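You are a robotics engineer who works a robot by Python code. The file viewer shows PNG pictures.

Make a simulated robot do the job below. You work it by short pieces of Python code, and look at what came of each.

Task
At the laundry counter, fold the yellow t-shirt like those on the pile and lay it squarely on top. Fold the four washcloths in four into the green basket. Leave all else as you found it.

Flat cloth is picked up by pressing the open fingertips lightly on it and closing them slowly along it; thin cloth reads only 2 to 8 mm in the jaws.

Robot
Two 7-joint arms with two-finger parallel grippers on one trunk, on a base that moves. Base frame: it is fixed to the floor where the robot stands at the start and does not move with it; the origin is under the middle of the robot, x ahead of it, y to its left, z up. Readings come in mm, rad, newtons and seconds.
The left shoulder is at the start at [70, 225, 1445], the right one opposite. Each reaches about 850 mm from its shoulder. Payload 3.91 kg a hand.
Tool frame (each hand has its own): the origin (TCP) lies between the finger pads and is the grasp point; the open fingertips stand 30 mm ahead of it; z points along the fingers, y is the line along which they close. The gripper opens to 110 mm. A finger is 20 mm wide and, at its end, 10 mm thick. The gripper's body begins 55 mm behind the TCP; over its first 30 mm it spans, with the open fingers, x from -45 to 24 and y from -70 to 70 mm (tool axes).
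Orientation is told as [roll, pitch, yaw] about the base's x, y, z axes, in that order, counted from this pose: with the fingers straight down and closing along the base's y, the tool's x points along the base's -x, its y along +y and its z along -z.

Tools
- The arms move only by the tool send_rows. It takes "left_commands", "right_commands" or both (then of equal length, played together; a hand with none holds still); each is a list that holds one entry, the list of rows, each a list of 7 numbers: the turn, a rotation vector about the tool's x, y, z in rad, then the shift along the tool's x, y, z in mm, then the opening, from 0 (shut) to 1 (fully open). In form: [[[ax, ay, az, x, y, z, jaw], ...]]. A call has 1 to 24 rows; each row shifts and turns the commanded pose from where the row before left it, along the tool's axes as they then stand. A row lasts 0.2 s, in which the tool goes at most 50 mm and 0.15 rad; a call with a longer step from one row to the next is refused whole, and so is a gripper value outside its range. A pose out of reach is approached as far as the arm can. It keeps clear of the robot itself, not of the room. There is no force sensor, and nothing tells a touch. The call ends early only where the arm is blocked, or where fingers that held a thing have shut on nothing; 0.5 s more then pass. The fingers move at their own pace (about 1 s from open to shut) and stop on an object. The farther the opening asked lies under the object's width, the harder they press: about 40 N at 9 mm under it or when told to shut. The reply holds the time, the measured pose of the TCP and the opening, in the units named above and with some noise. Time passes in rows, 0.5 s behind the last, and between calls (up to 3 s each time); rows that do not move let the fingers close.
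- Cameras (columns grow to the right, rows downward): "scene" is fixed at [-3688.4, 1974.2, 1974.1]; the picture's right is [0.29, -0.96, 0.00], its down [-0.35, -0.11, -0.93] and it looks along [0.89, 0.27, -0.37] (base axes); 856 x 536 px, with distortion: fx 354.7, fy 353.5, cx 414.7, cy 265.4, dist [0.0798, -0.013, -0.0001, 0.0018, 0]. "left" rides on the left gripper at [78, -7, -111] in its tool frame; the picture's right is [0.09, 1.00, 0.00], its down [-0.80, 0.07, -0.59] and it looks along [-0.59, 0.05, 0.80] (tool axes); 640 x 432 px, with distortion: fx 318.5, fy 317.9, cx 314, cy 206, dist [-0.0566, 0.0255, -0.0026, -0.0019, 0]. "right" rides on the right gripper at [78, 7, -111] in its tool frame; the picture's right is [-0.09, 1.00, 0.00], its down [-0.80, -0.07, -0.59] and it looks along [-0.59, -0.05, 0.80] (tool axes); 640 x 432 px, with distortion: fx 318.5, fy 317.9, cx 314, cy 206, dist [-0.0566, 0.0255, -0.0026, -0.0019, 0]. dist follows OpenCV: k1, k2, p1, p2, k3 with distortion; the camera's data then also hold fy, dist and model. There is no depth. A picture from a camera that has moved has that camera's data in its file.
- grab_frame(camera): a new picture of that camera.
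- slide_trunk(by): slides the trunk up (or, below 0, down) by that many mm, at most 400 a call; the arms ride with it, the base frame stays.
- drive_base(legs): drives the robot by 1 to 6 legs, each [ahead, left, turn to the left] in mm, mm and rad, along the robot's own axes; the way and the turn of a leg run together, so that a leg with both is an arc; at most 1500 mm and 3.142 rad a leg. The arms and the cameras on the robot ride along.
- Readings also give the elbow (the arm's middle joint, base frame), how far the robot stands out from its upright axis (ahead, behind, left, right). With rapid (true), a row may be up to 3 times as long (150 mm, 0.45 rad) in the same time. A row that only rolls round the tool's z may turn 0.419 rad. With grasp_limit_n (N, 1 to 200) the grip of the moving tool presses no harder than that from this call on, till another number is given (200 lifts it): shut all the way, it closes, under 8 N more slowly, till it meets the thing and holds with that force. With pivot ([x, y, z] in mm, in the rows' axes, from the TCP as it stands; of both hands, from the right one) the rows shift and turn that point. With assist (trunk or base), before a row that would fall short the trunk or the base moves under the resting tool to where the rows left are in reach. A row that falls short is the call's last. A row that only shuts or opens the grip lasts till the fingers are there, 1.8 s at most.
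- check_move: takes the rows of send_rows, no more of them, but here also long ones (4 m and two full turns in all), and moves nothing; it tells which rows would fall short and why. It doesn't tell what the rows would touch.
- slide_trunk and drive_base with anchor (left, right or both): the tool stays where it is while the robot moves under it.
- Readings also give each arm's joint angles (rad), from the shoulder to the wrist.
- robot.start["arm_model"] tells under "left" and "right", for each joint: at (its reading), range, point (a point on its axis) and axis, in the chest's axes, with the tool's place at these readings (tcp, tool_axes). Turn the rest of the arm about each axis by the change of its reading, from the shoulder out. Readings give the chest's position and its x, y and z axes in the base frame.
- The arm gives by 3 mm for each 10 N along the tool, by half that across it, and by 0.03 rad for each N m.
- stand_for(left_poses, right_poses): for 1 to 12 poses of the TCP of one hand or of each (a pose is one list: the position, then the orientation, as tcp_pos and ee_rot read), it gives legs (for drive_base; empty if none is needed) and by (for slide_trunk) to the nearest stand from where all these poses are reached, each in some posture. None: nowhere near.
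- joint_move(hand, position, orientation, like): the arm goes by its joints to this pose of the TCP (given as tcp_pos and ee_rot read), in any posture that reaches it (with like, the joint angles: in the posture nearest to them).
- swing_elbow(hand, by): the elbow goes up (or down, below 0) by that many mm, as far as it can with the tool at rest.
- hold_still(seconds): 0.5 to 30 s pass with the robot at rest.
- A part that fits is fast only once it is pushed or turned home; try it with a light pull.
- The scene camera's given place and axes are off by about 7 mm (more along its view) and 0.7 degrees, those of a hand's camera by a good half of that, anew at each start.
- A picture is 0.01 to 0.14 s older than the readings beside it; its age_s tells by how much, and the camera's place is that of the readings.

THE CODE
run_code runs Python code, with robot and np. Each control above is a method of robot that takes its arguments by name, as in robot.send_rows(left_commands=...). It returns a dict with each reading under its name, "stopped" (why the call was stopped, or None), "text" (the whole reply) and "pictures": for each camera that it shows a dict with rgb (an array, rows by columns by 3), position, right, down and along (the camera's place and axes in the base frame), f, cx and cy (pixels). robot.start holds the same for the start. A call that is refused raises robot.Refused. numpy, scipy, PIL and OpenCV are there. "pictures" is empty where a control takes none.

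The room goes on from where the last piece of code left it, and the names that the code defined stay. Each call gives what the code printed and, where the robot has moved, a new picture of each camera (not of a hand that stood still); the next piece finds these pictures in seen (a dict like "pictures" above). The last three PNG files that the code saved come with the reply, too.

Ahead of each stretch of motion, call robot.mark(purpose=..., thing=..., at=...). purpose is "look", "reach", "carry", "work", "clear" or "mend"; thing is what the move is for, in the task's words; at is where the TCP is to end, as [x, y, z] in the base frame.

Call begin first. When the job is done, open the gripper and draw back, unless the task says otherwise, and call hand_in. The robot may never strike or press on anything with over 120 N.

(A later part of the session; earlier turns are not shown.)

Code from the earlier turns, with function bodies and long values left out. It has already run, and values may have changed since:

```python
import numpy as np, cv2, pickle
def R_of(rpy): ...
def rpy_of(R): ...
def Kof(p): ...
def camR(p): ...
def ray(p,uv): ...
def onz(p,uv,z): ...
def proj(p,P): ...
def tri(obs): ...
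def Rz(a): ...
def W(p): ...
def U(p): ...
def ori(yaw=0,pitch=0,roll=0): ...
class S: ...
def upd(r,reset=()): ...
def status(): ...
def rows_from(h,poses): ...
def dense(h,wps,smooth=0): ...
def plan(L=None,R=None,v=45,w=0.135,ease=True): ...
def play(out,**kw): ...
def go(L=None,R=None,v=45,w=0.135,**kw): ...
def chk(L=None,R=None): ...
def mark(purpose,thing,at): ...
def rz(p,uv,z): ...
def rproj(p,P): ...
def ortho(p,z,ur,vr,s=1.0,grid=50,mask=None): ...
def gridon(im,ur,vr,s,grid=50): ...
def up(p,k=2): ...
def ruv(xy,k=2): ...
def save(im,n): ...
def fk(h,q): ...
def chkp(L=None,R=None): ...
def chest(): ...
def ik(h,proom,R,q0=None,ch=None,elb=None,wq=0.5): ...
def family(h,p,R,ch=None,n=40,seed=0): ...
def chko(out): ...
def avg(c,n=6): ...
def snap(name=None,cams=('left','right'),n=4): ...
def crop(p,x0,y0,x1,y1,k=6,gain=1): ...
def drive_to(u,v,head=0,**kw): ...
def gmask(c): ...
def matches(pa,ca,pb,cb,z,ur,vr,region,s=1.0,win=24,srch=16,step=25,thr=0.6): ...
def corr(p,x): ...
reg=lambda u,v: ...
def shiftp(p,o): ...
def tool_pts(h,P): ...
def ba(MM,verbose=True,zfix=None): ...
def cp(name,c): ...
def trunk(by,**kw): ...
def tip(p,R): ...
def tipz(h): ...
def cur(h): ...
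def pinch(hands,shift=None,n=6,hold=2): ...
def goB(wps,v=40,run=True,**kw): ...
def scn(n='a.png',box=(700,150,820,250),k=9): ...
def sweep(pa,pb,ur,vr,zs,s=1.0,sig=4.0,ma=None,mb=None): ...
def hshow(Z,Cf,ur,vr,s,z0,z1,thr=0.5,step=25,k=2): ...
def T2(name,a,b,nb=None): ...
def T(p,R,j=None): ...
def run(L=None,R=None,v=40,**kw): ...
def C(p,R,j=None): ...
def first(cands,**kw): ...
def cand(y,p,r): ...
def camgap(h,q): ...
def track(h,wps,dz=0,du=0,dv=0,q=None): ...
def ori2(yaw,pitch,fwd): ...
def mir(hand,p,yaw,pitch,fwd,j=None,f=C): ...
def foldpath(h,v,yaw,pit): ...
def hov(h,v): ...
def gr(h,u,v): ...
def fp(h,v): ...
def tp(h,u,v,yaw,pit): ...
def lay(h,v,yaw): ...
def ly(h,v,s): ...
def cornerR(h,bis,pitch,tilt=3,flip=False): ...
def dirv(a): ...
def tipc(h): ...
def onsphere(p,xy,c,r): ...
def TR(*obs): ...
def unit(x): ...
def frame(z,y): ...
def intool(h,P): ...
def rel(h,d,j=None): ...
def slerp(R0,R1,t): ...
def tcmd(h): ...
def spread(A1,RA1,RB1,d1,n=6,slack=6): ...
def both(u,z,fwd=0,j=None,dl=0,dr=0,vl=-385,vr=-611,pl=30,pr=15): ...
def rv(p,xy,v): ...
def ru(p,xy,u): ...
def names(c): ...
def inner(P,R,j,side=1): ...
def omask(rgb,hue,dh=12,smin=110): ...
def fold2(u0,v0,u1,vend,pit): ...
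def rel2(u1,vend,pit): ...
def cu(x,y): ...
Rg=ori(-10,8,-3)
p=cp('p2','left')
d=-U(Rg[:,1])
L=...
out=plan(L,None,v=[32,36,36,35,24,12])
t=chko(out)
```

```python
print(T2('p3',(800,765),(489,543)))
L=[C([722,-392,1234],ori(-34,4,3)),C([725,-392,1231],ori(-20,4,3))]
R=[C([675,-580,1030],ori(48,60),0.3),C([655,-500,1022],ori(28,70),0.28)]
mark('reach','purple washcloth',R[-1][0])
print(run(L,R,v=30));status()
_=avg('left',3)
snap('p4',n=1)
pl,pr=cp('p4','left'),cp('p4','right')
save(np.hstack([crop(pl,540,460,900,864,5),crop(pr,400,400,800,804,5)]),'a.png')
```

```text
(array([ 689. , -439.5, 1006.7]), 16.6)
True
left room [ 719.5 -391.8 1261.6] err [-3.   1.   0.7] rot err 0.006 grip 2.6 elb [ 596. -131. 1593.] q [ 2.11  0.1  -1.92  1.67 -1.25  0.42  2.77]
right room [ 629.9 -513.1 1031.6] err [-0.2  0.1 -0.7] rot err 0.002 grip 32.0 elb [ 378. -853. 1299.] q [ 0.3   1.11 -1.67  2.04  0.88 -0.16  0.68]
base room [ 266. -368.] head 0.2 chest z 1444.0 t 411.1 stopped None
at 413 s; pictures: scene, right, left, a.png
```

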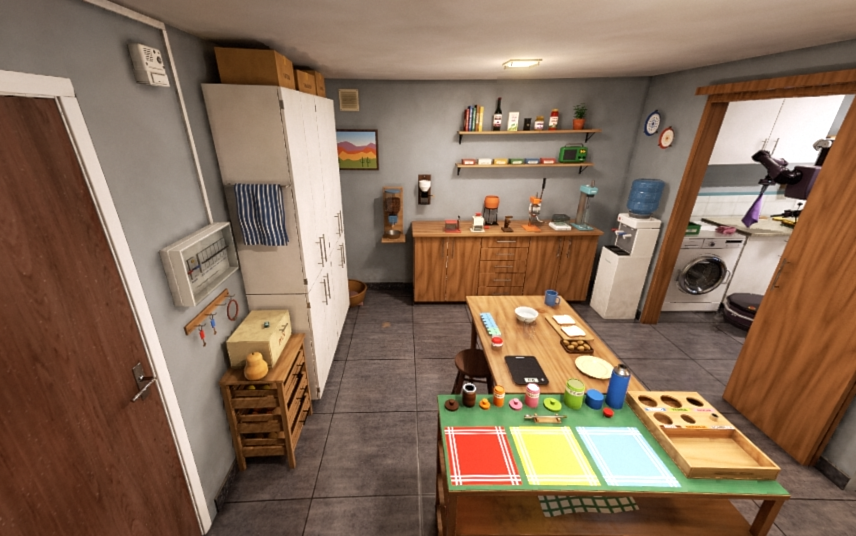

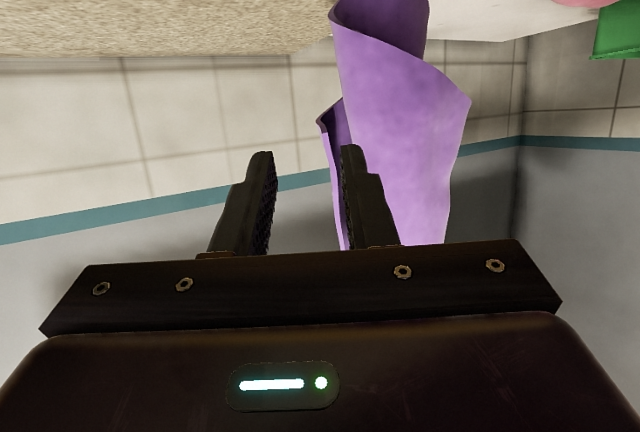

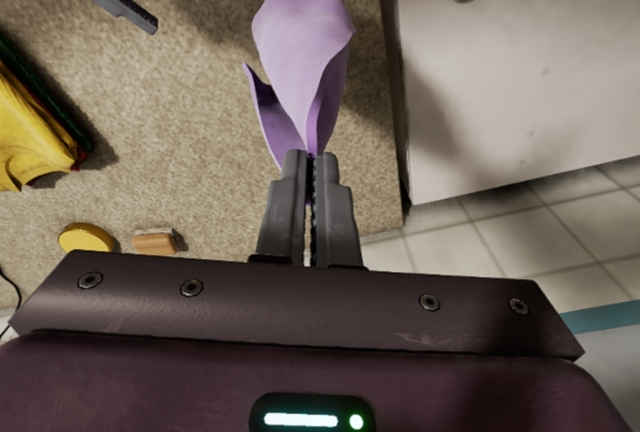

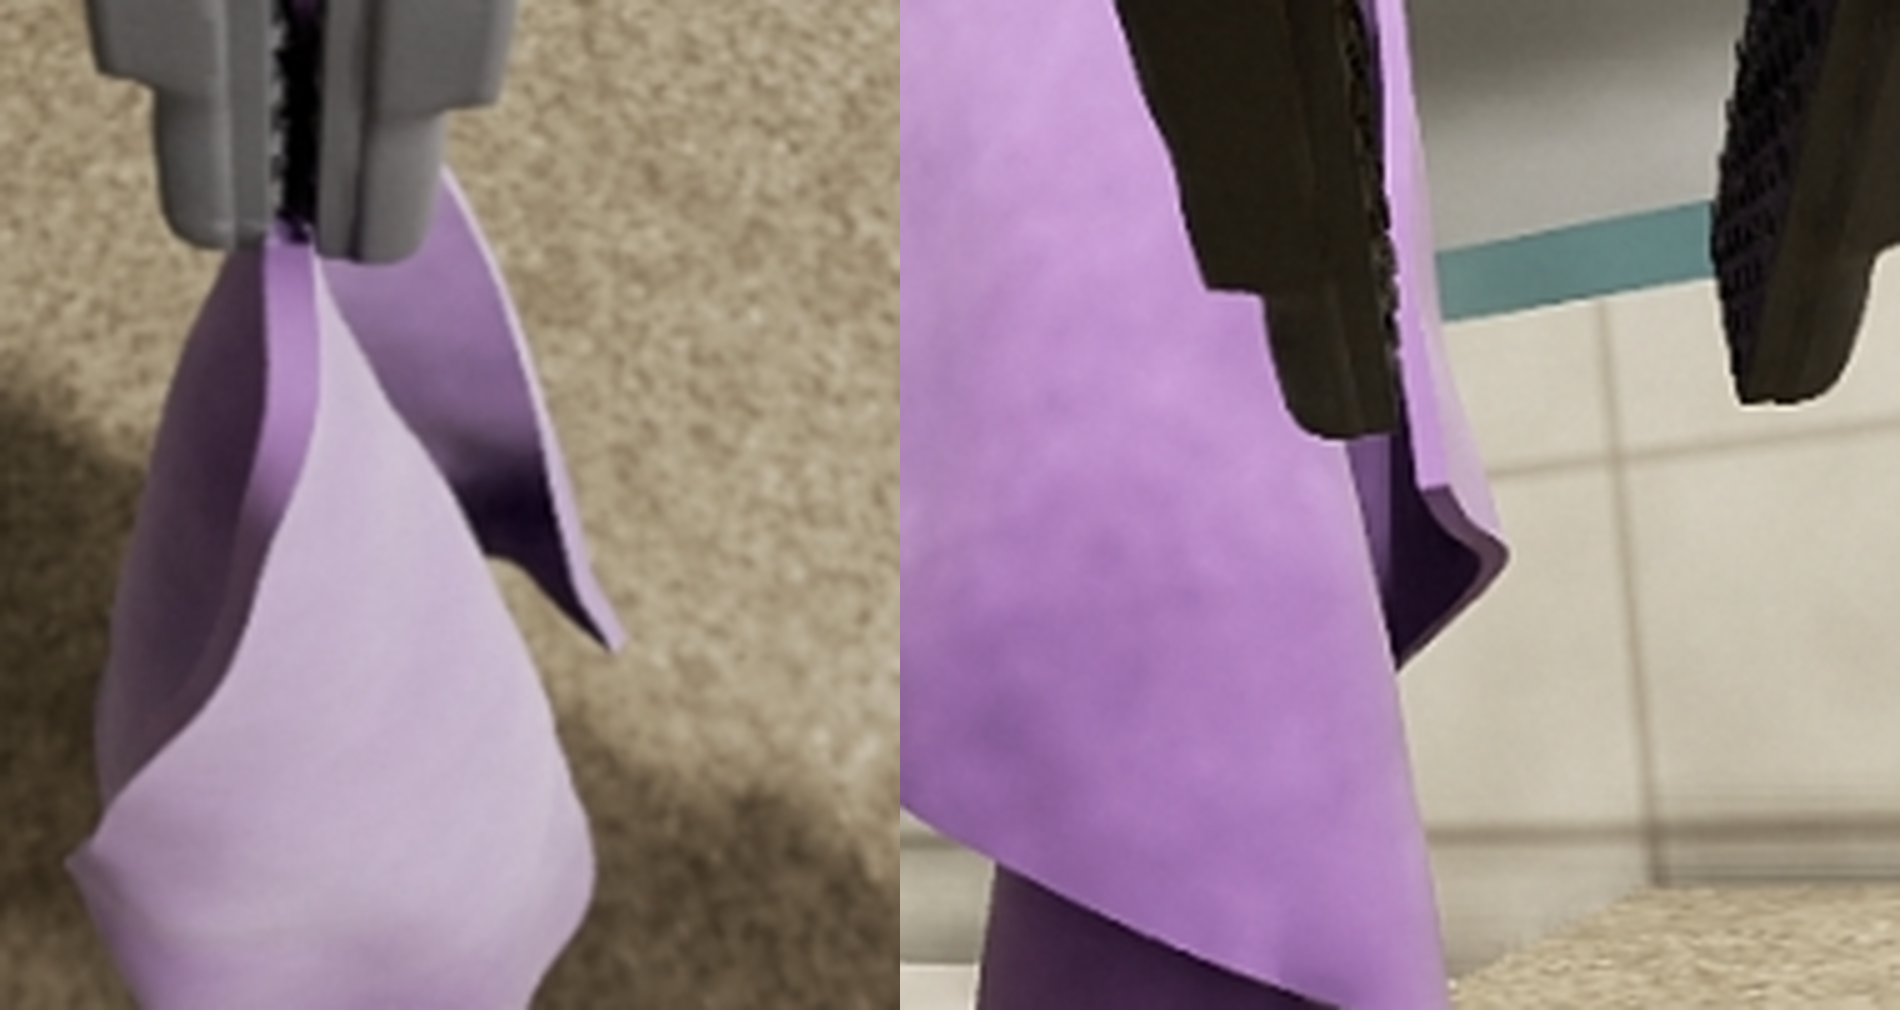

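```python
snap('p5',n=1)
pl,pr=cp('p5','left'),cp('p5','right')
save(np.hstack([crop(pl,700,640,860,800,10),crop(pr,550,520,710,680,10)]),'a.png')
print(T2('p4',(787,719),(614,595)))
```

```text
(array([ 727.1, -448.5, 1015.7]), 4.6)
at 416 s; pictures: a.png
```

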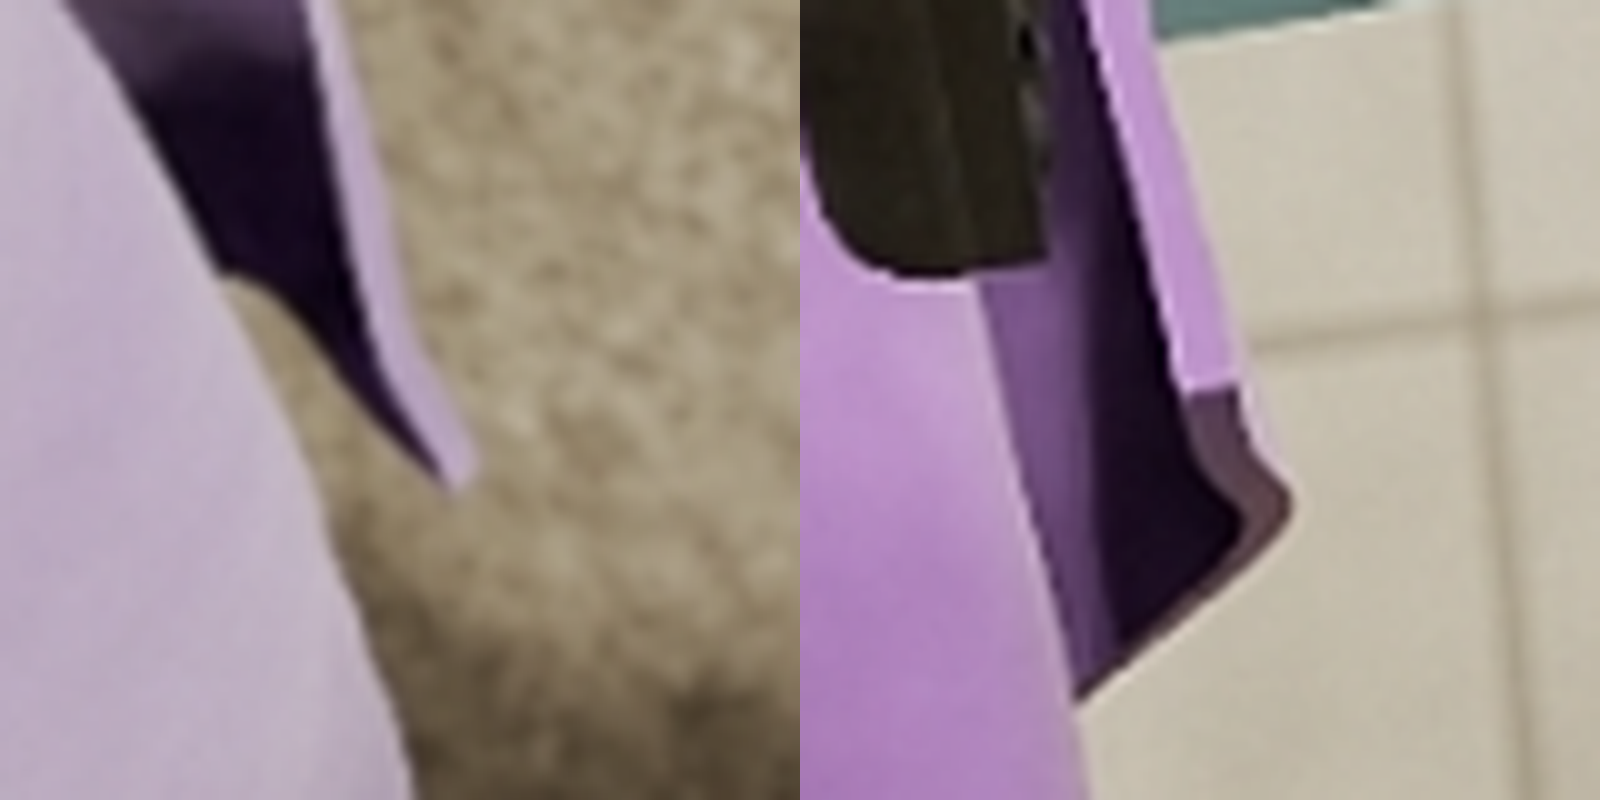

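```python
Bc,e=T2('p5',(793,737),(632,598));print(Bc,e,np.linalg.norm(Bc-tipc('left')))
Rg=ori(23,72);zt=U(Rg[:,2]);xt=U(Rg[:,0]);yt=U(Rg[:,1])
tg=Bc+24*zt-5*xt-3*yt
R=[C(tg-48*zt,Rg,0.22),C(tg,Rg,0.2)]
print(run(None,R,v=[22,13]));status()
_=avg('left',2);snap('p6',n=1)
pl,pr=cp('p6','left'),cp('p6','right')
save(np.hstack([crop(pl,640,560,960,860,6),crop(pr,500,400,820,700,6)]),'a.png')
```

```text
[ 721.5 -453.5 1011.9] 0.5 228.5516154828196
True
left room [ 719.8 -392.  1261.5] err [-2.7  0.8  0.6] rot err 0.006 grip 2.6 elb [ 597. -131. 1594.] q [ 2.11  0.1  -1.92  1.67 -1.25  0.42  2.77]
right room [ 718.  -458.  1017.4] err [-0.8 -0.1 -1.1] rot err 0.003 grip 24.0 elb [ 420. -798. 1243.] q [ 0.4   0.82 -1.57  1.81  0.81 -0.32  0.73]
base room [ 266. -368.] head 0.2 chest z 1444.2 t 418.2 stopped None
at 419 s; pictures: scene, right, a.png
```

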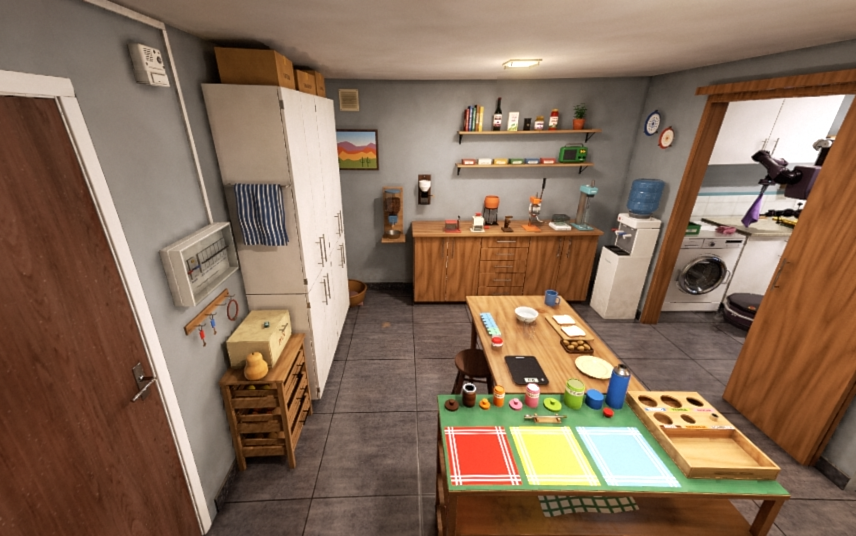

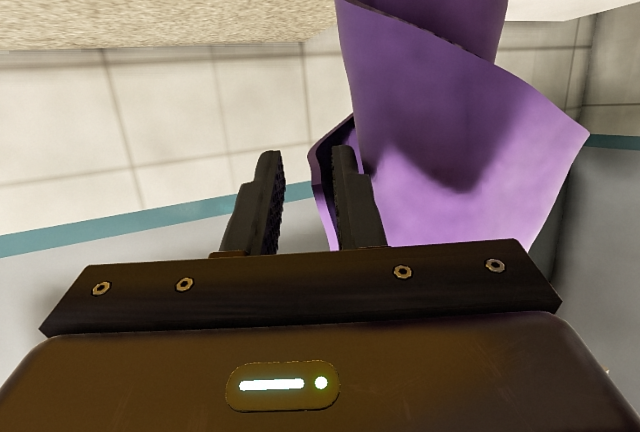

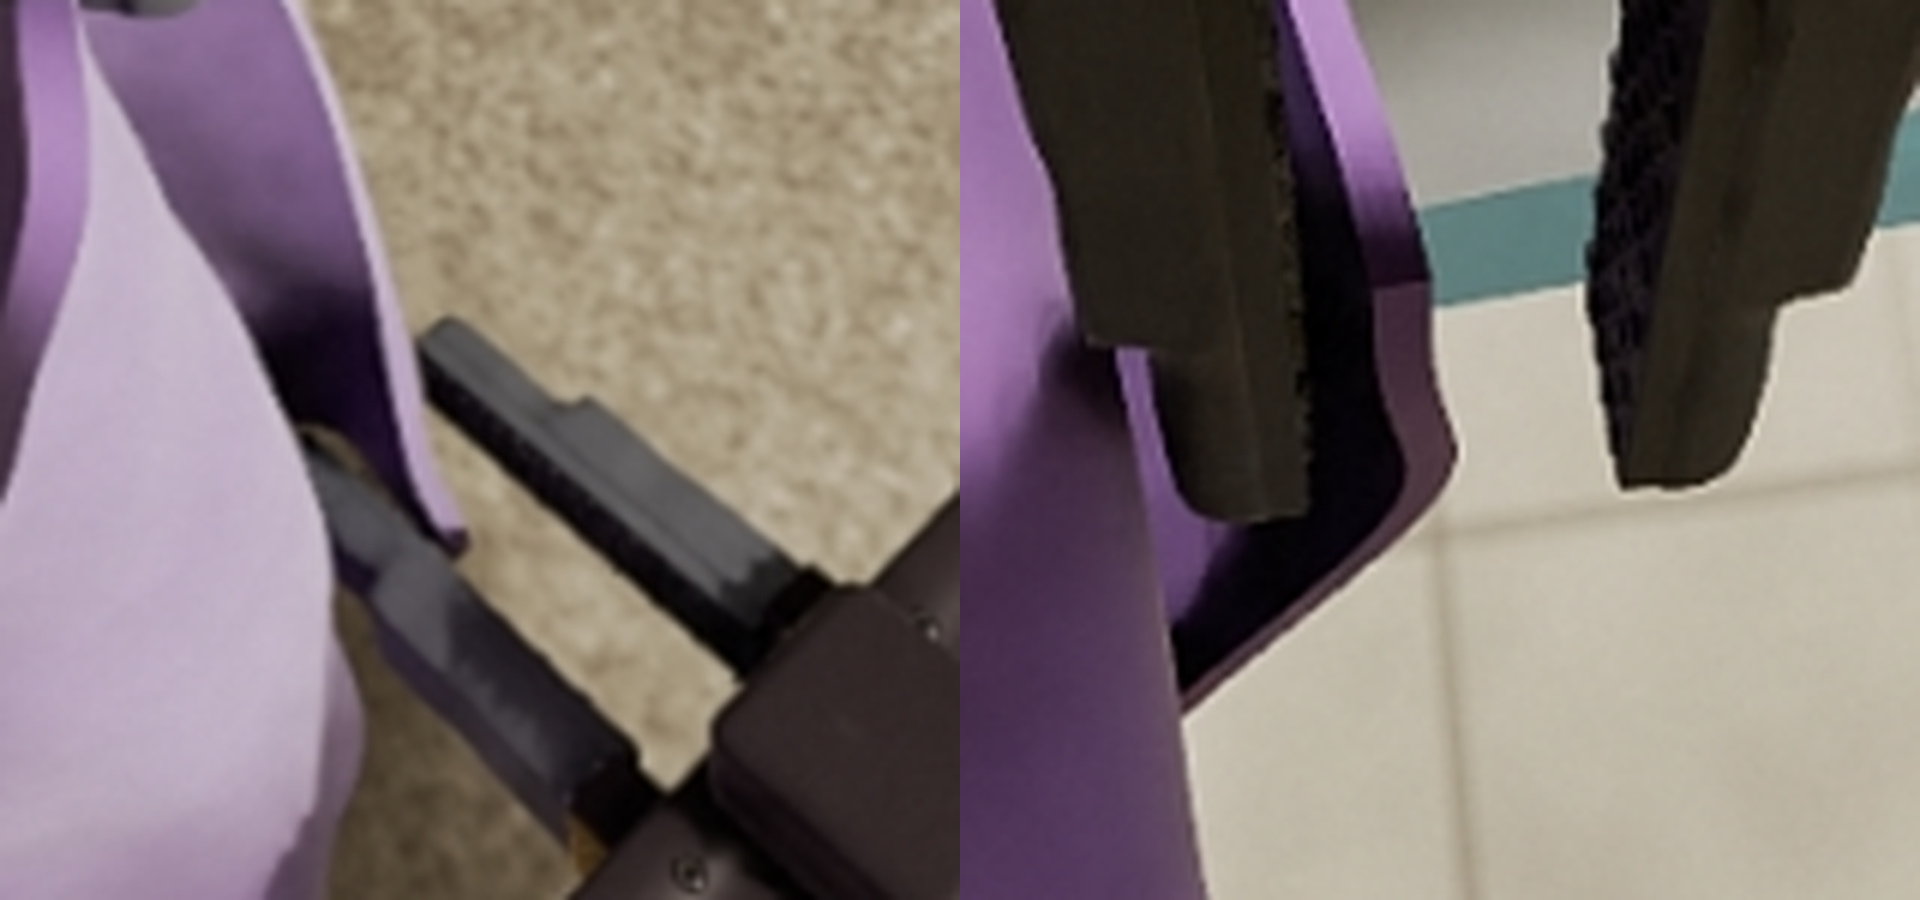

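```python
Bc,e=T2('p6',(794,743),(646,495));print(Bc,e,intool('right',Bc))
mark('work','purple washcloth',[665,-566,1199])
pinch(['right'],{'right':U(Rg[:,1])*2},3,2);status()
if S.last['right_grip_width']>1.8:
    L,R=spread([665,-322,1170],ori2(-89,30,0),ori2(90,15,0),234)
    print(run(L,R,v=28));status()
    snap('p7',n=1)
    save(np.hstack([crop(cp('p7','left'),400,300,900,864,3),crop(cp('p7','right'),400,300,900,864,3)]),'a.png');scn('c.png',(700,150,820,250),7)
```

```text
[ 718.4 -452.6 1011.4] 0.0 [4.9 4.8 4.2]
left room [ 719.7 -392.1 1261.5] err [-2.8  0.7  0.6] rot err 0.006 grip 2.6 elb [ 597. -131. 1594.] q [ 2.11  0.1  -1.92  1.67 -1.25  0.42  2.77]
right room [ 717.3 -456.5 1017.6] err [-0.8 -0.4 -0.9] rot err 0.006 grip 2.8 elb [ 420. -797. 1242.] q [ 0.4   0.82 -1.57  1.81  0.82 -0.33  0.72]
base room [ 266. -368.] head 0.2 chest z 1444.2 t 422.1 stopped None
True
left room [ 662.7 -306.  1196.6] err [-2.1  1.   0.6] rot err 0.005 grip 2.6 elb [ 533.   67. 1530.] q [ 2.04  0.83 -2.18  2.18 -0.67  0.23  1.39]
right room [ 664.8 -563.1 1197.9] err [-0.2  0.7 -1.1] rot err 0.005 grip 2.6 elb [ 482. -854. 1428.] q [ 1.44  1.12 -1.36  2.13 -1.45  0.13  1.02]
base room [ 266. -368.] head 0.2 chest z 1443.5 t 426.2 stopped None
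at 428 s; pictures: scene, right, left, a.png, c.png
```

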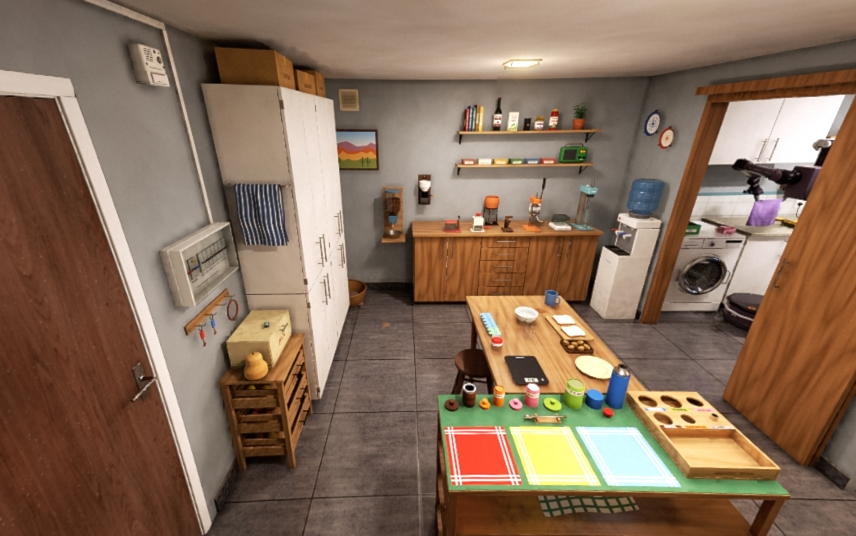

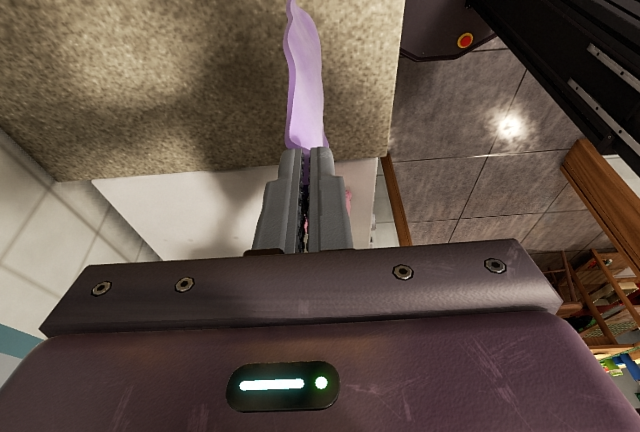

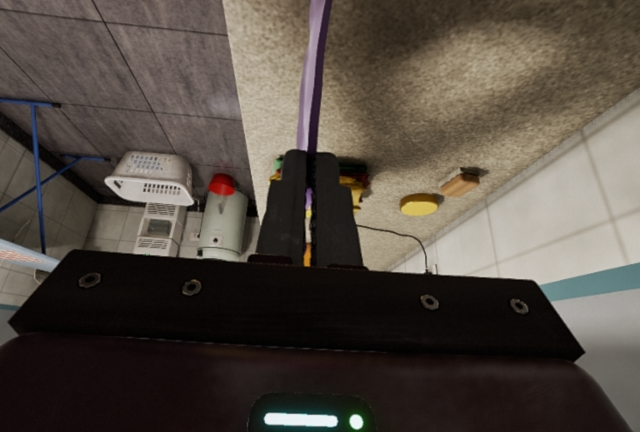

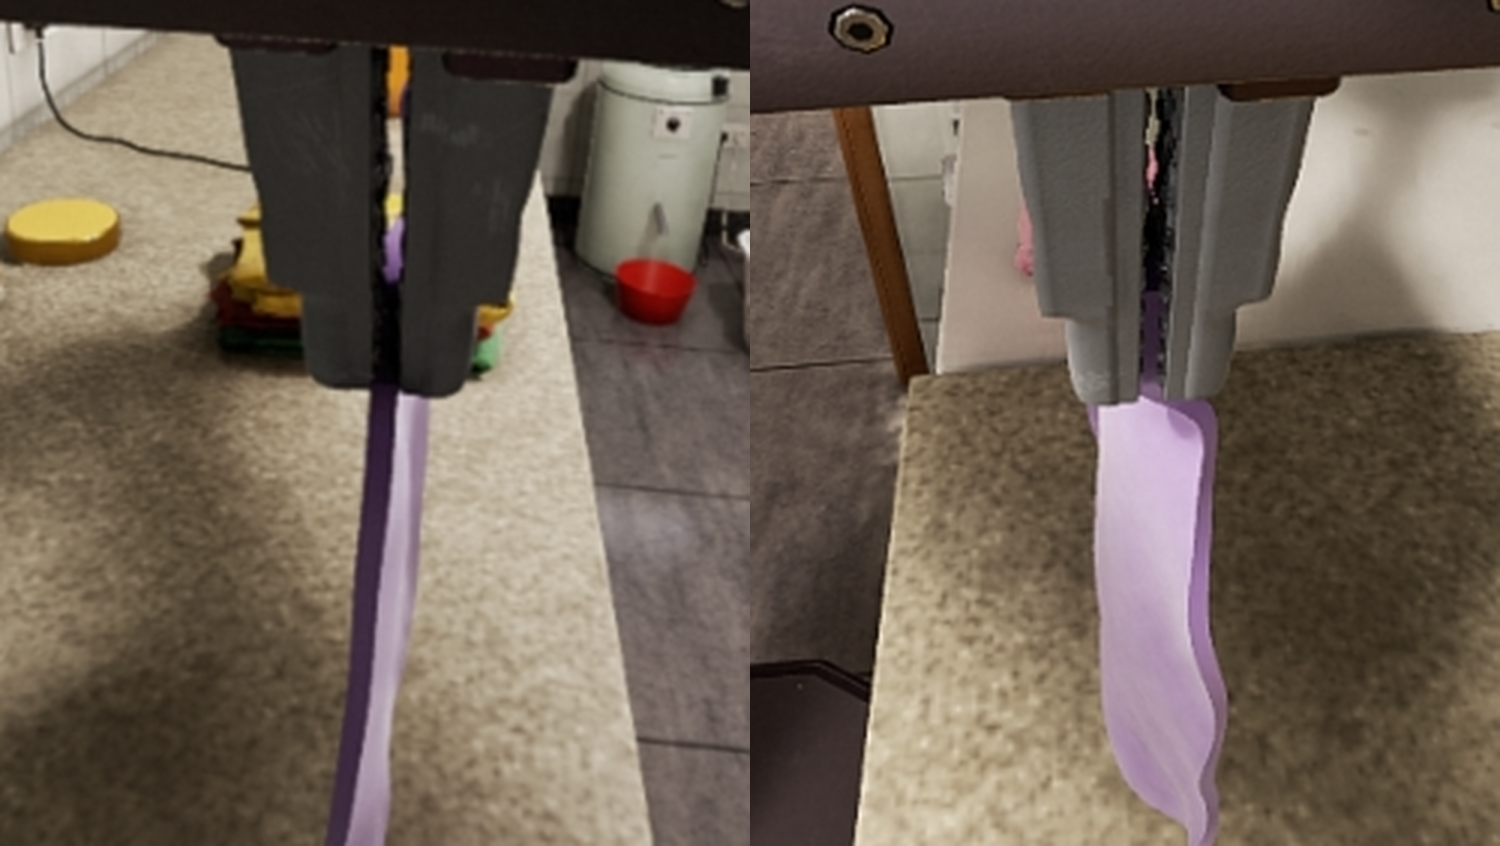

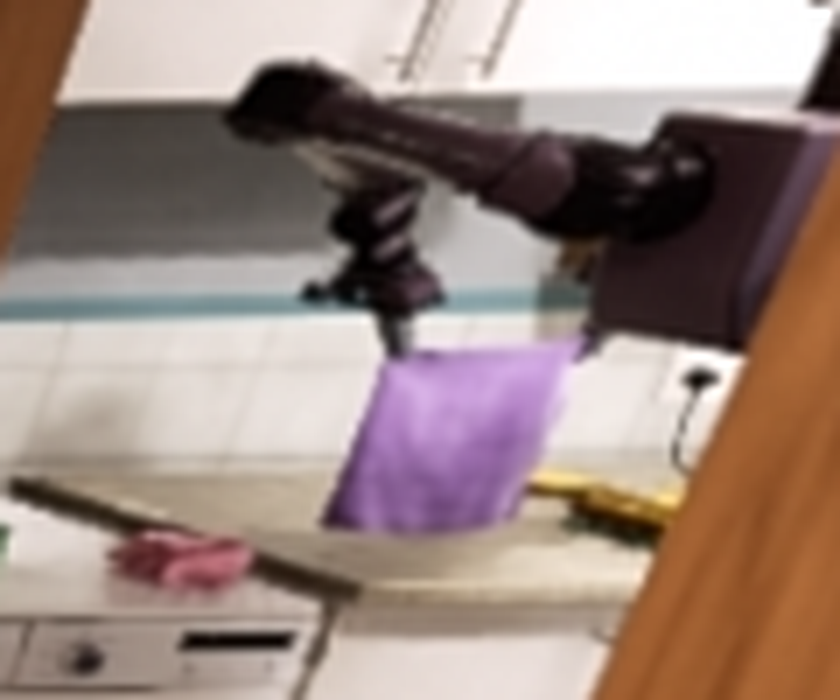

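```python
kw=dict(vl=-325,vr=-561)
w=[both(675,1142,**kw),both(735,1103,**kw),both(805,1062,**kw),both(865,1032,**kw),both(892,1005,**kw)]
L=[a for a,b in w];R=[b for a,b in w]
mark('work','purple washcloth',R[-1][0])
print(run(L,R,v=28));status()
snap('p8',n=2)
p=cp('p8','right');q=cp('p8','left')
save(np.vstack([ortho(p,884,(680,900),(-640,-260),2.2,50),ortho(q,884,(680,900),(-640,-260),2.2,50)]),'a.png')
```

```text
True
left room [ 889.9 -310.  1031.4] err [-1.9  0.   0.4] rot err 0.005 grip 2.6 elb [ 628.  -85. 1409.] q [ 1.49  0.24 -2.22  0.91 -0.5   0.64  1.03]
right room [ 891.8 -568.2 1033.7] err [-0.2  0.6 -0.3] rot err 0.005 grip 2.6 elb [ 615. -688. 1387.] q [ 1.38  0.39 -1.81  0.74 -1.12  0.34  0.42]
base room [ 266. -368.] head 0.2 chest z 1444.7 t 431.7 stopped None
at 432 s; pictures: scene, right, left, a.png
```

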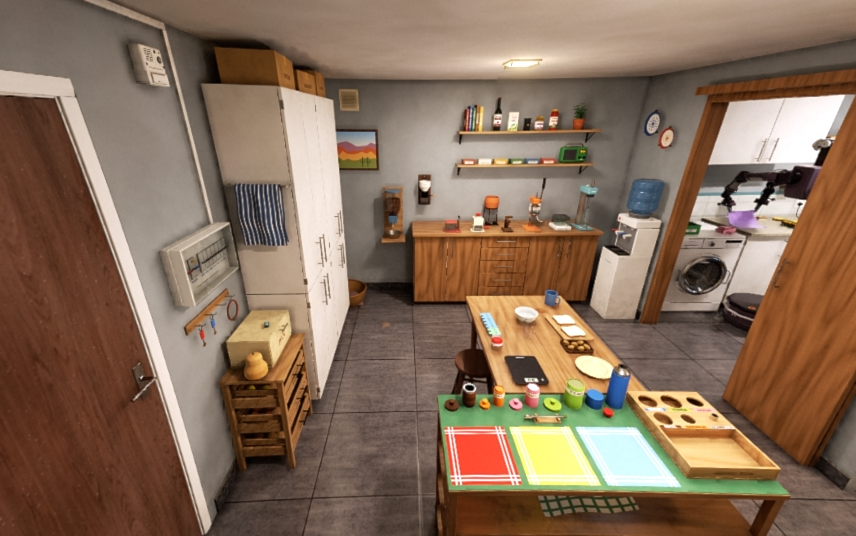

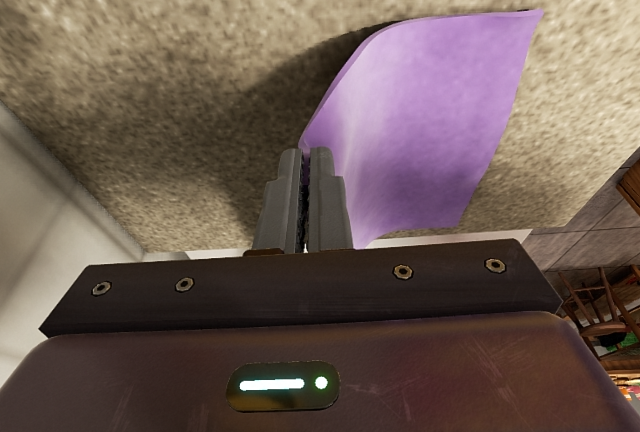

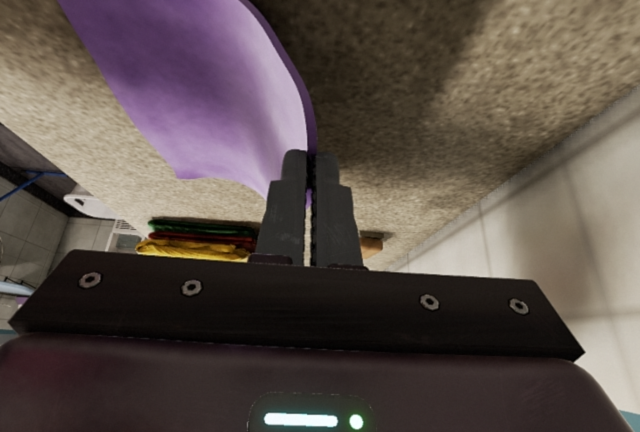

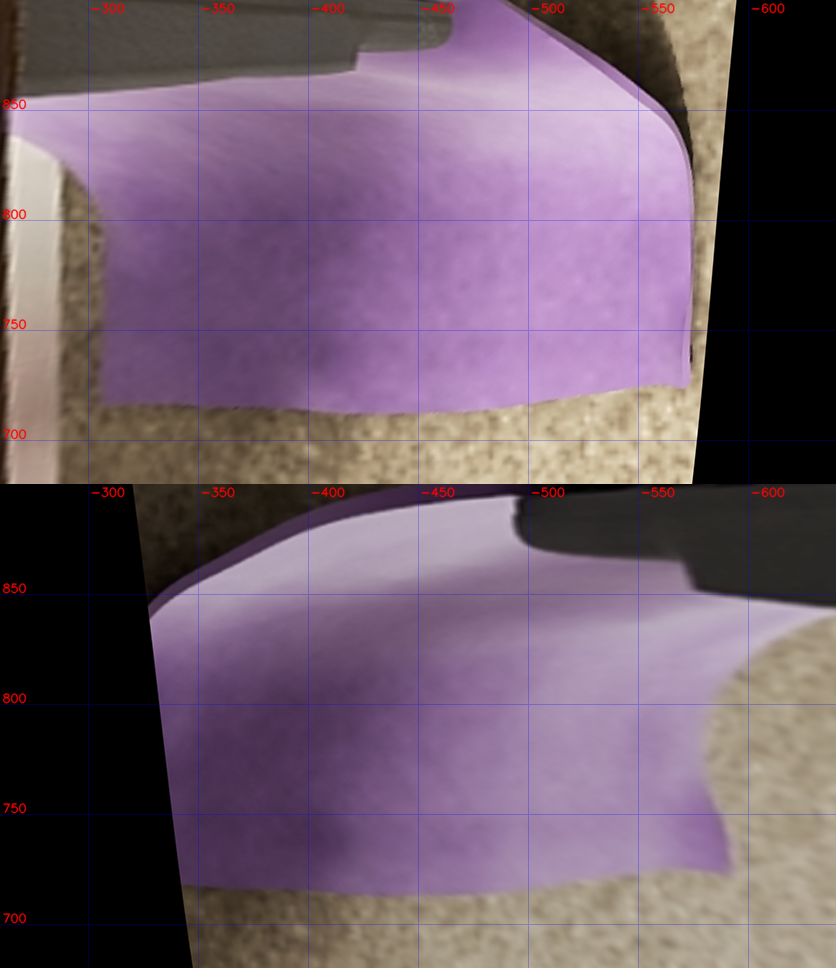

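```python
kw=dict(vl=-322,vr=-564)
w=[both(845,992,8,vl=-324,vr=-562,dr=5),both(793,966,17,dr=12,**kw),both(755,932,26,dr=17,**kw),both(735,900,30,dr=20,**kw)]
L=[a for a,b in w];R=[b for a,b in w]
mark('work','purple washcloth',R[-1][0])
print(run(L,R,v=25));status()
snap('p9',n=2)
p=cp('p9','right');q=cp('p9','left')
save(np.vstack([crop(q,280,440,1040,800,3),crop(p,280,440,1040,800,3)]),'a.png')
```

```text
True
left room [ 718.4 -305.8  924.2] err [-3.4  1.2  1.8] rot err 0.01 grip 2.6 elb [ 550.   31. 1323.] q [ 1.1   0.67 -2.14  1.63  0.06 -0.31  0.47]
right room [ 736.7 -571.6  925.1] err [-3.8  0.2  0. ] rot err 0.005 grip 2.5 elb [ 486. -828. 1335.] q [ 0.98  0.97 -1.88  1.68 -0.16 -0.39  0.27]
base room [ 266. -368.] head 0.2 chest z 1443.8 t 434.4 stopped None
at 434 s; pictures: scene, right, left, a.png
```

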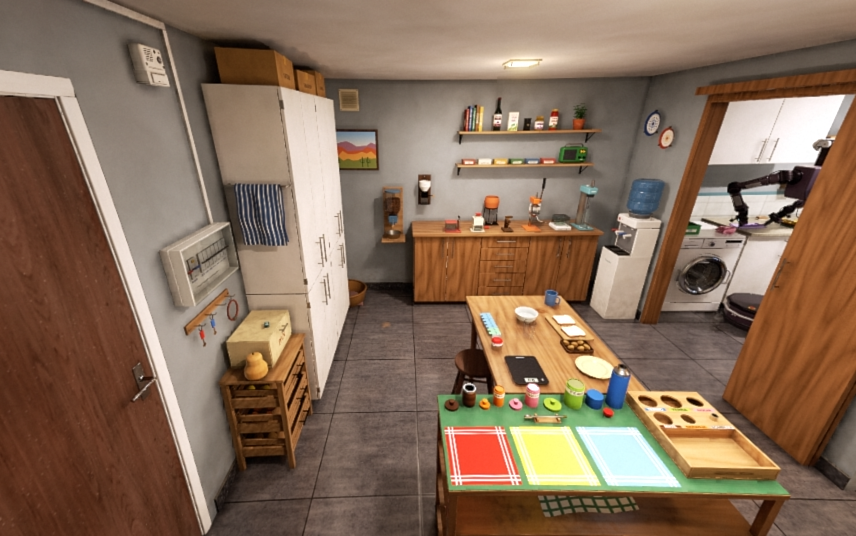

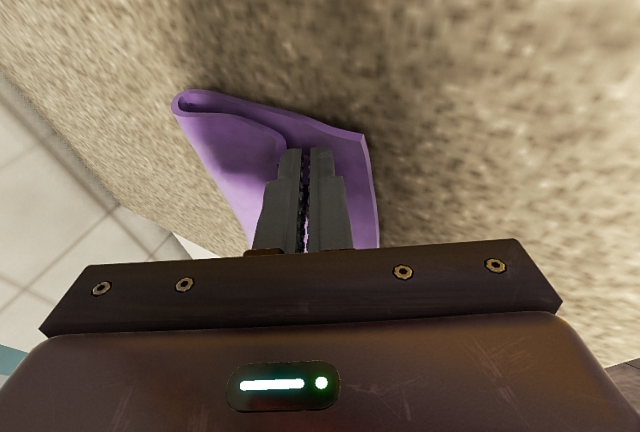

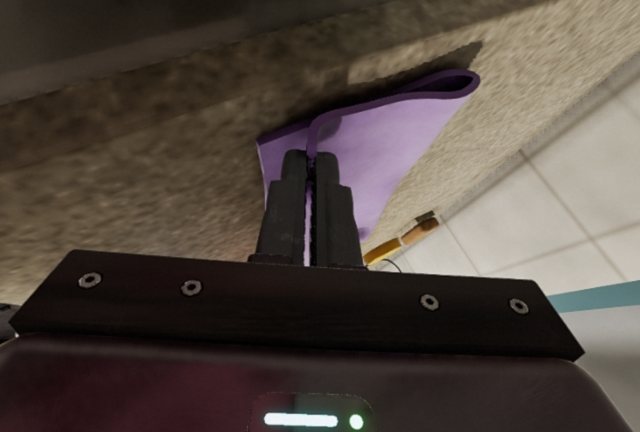

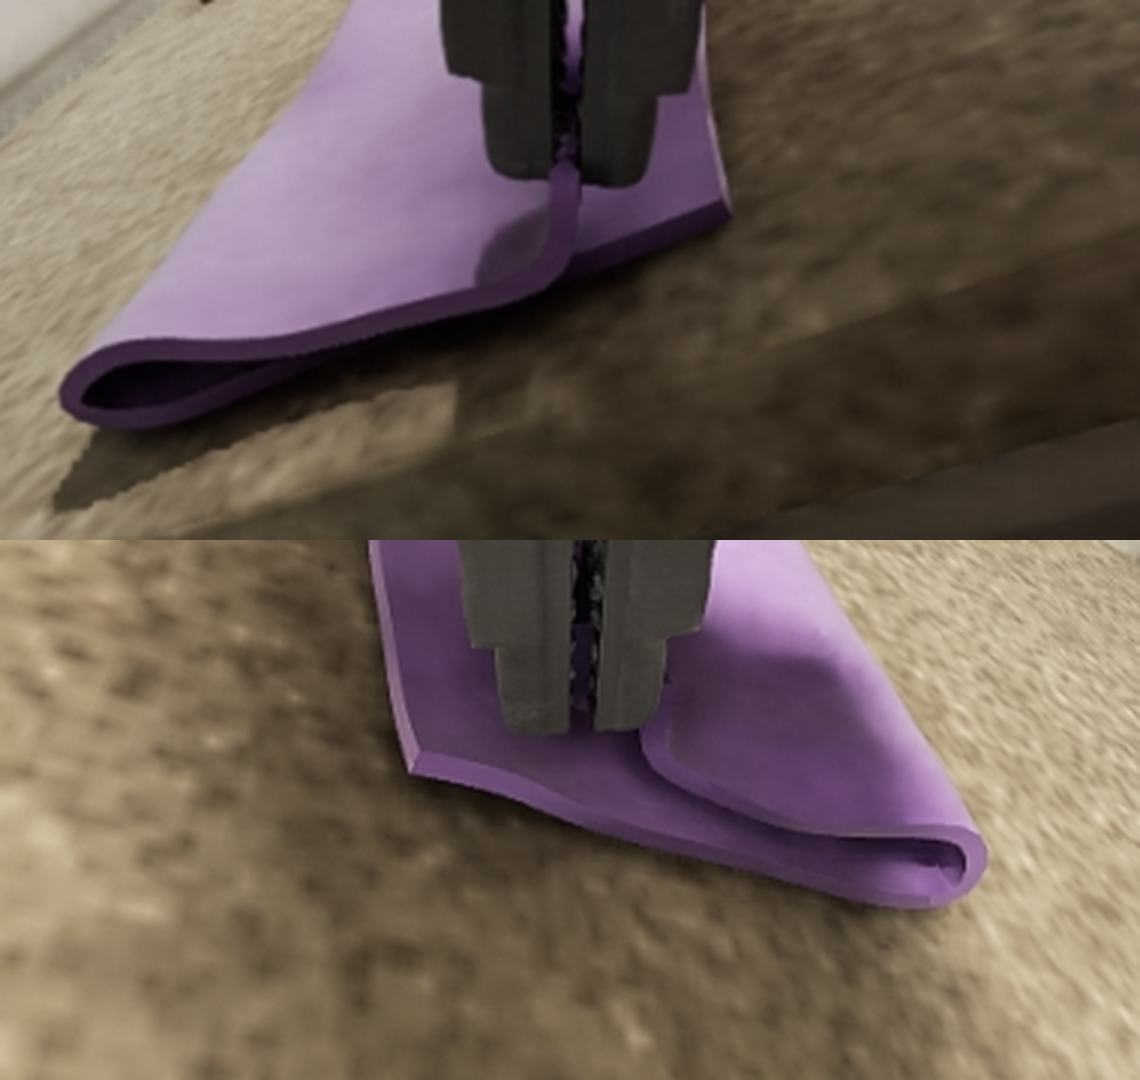

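```python
kw=dict(vl=-324,vr=-568)
w=[both(732,902,30,0.15,dr=20,**kw),both(724,905,30,0.3,dr=20,**kw),both(706,925,28,0.33,dr=20,**kw)]
L=[a for a,b in w]+[C([700,-270,985],ori2(-70,15,12),0.4),C([700,-190,1045],ori(-48,15),0.45)]
R=[b for a,b in w]+[C([735,-566,960],ori2(55,10,18),0.38),C([785,-561,950],ori(0,10,4),0.38)]
mark('clear','purple washcloth',R[-1][0])
print(run(L,R,v=[3,5,15,35,35]));status()
snap('p10',n=3)
p=cp('p10','right');q=cp('p10','left')
save(np.vstack([ortho(p,888,(680,900),(-640,-280),2.4,50),ortho(q,888,(680,900),(-640,-280),2.4,50)]),'a.png')
```

```text
True
left room [ 692.4 -183.1 1075.3] err [-2.4  1.1  1.3] rot err 0.005 grip 48.6 elb [ 504.  105. 1413.] q [ 1.41  1.03 -1.78  2.04 -1.02 -0.26  1.65]
right room [ 780.3 -564.   979.2] err [ 0.5 -0.9 -0.3] rot err 0.007 grip 41.6 elb [ 534. -779. 1320.] q [ 1.    0.74 -1.41  1.46 -1.08 -0.43  2.11]
base room [ 266. -368.] head 0.2 chest z 1444.6 t 439.3 stopped None
at 439 s; pictures: scene, right, left, a.png
```

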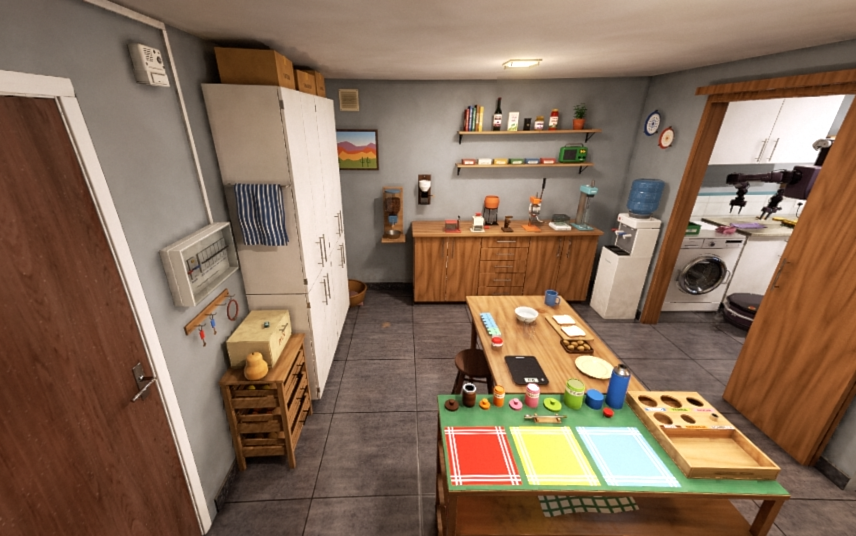

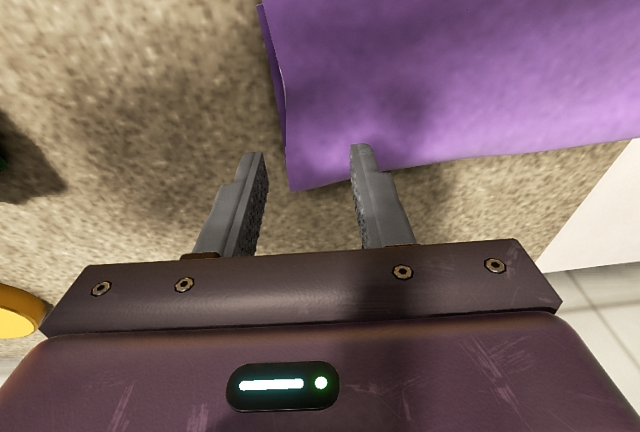

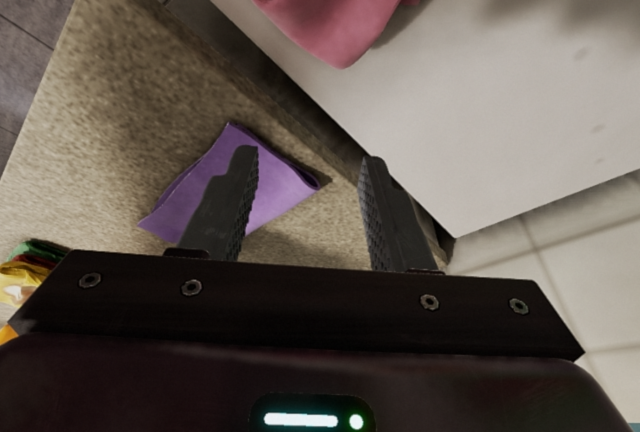

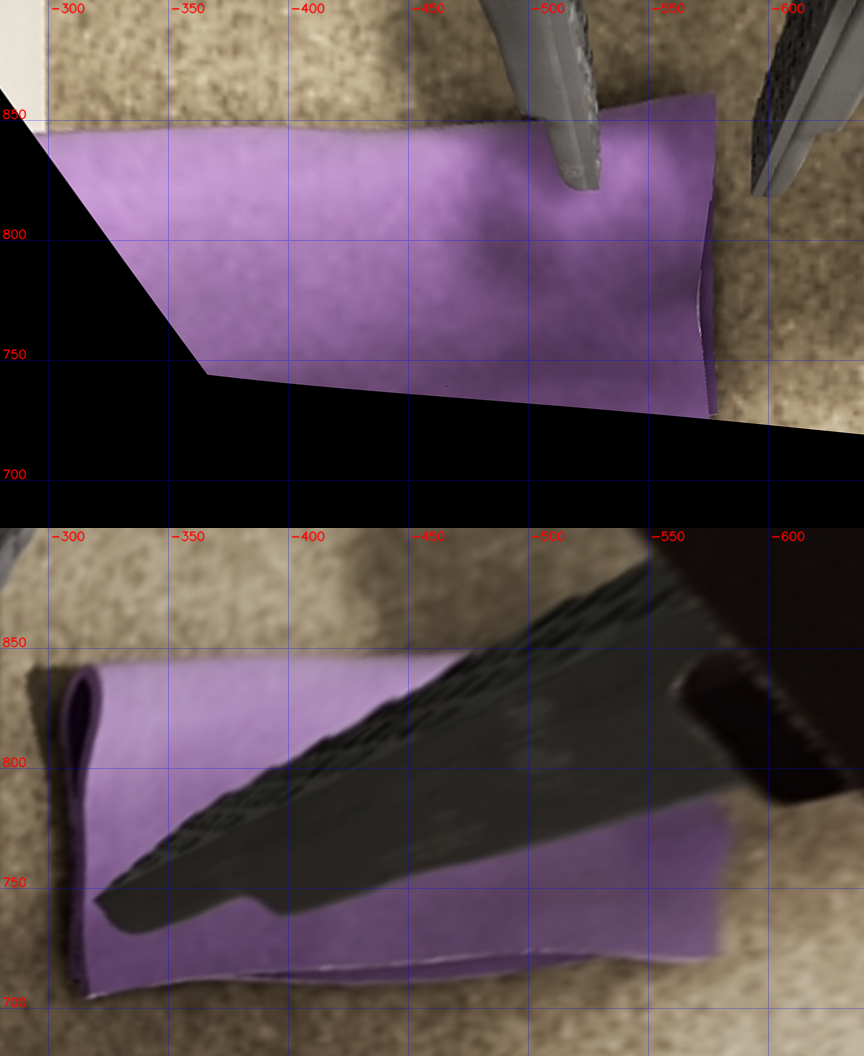

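```python
Rg=ori(0,13,6)
R=[C([791,-560,905],Rg,0.38),C([791,-560,883.8],Rg,0.38)]
mark('reach','purple washcloth',R[-1][0])
print(run(None,R,v=[30,10]));print(tipc('right'))
mark('work','purple washcloth',cur('right')+[0,17,0])
pinch(['right'],{'right':[0,17,-0.5]},7);status();print(tipc('right'))
R=fold2(791,-543,780,-348,13)
l0=tcmd('left');Rl=S.cmd['left'][1];l1=np.array([690,-70,1030.])
L=[C(l0+(l1-l0)*t,slerp(Rl,ori(-60,-5),t),0.45) for t in(0.15,0.45,0.8,1,1,1)]
out=plan(L,R,v=26);print(chko(out))
```

```text
True
[ 791.47236814 -560.81473314  884.82624354]
left room [ 691.8 -183.3 1075.4] err [-3.   0.9  1.4] rot err 0.005 grip 48.6 elb [ 504.  104. 1412.] q [ 1.41  1.03 -1.78  2.03 -1.02 -0.26  1.65]
right room [ 785.8 -548.9  915.4] err [ 1.5 -2.8  3. ] rot err 0.008 grip 8.4 elb [ 533. -760. 1292.] q [ 0.91  0.66 -1.47  1.32 -0.83 -0.43  1.98]
base room [ 266. -368.] head 0.2 chest z 1444.1 t 442.4 stopped None
[ 792.65843067 -545.99870133  886.34383346]
every row is in reach
at 442 s; pictures: scene, right
```

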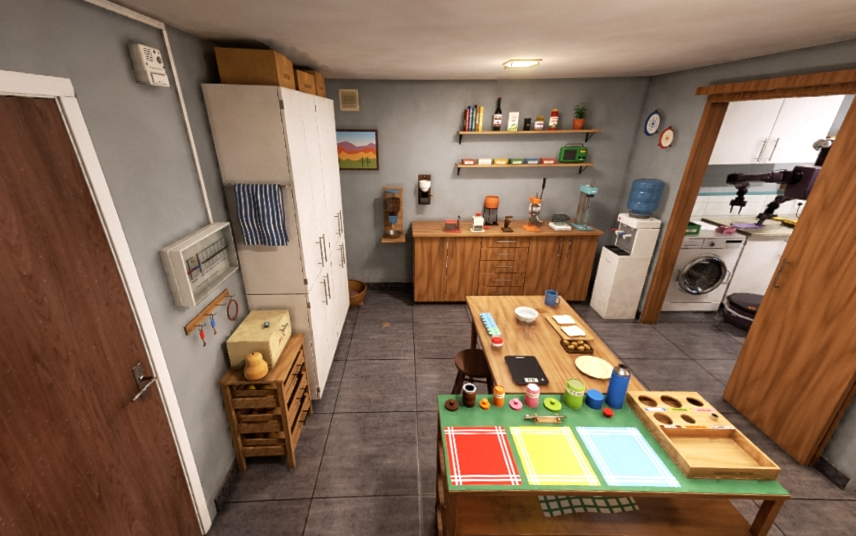

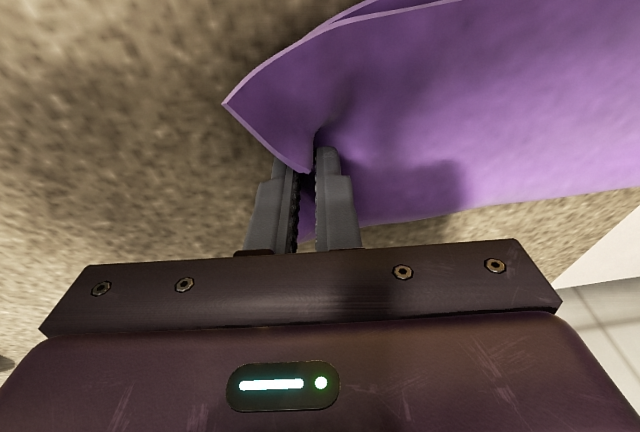

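```python
l1=np.array([670,-75,1045.])
L=[C(l0+(l1-l0)*t,slerp(Rl,ori(-35,3),t),0.45) for t in(0.15,0.45,0.8,1,1,1)]
mark('work','purple washcloth',R[-1][0])
print(run(L,R,v=26));status();print(tipc('right'))
snap('p11',n=3)
save(up(cp('p11','right')),'a.png');save(up(cp('p11','left')),'b.png')
```

```text
True
left room [ 666.3  -72.9 1076.8] err [-2.4  1.2  1.8] rot err 0.006 grip 48.6 elb [ 462.  130. 1426.] q [ 1.47  1.2  -1.81  2.   -1.23 -0.18  1.73]
right room [ 773.1 -340.3  934. ] err [-0.4 -0.6 -1.7] rot err 0.006 grip 8.0 elb [ 580. -512. 1289.] q [ 1.   -0.21 -1.56  0.65 -1.23 -0.79  2.4 ]
base room [ 266. -368.] head 0.2 chest z 1443.8 t 446.2 stopped None
[ 779.69222399 -348.74093691  905.96009236]
at 446 s; pictures: scene, right, left, a.png, b.png
```

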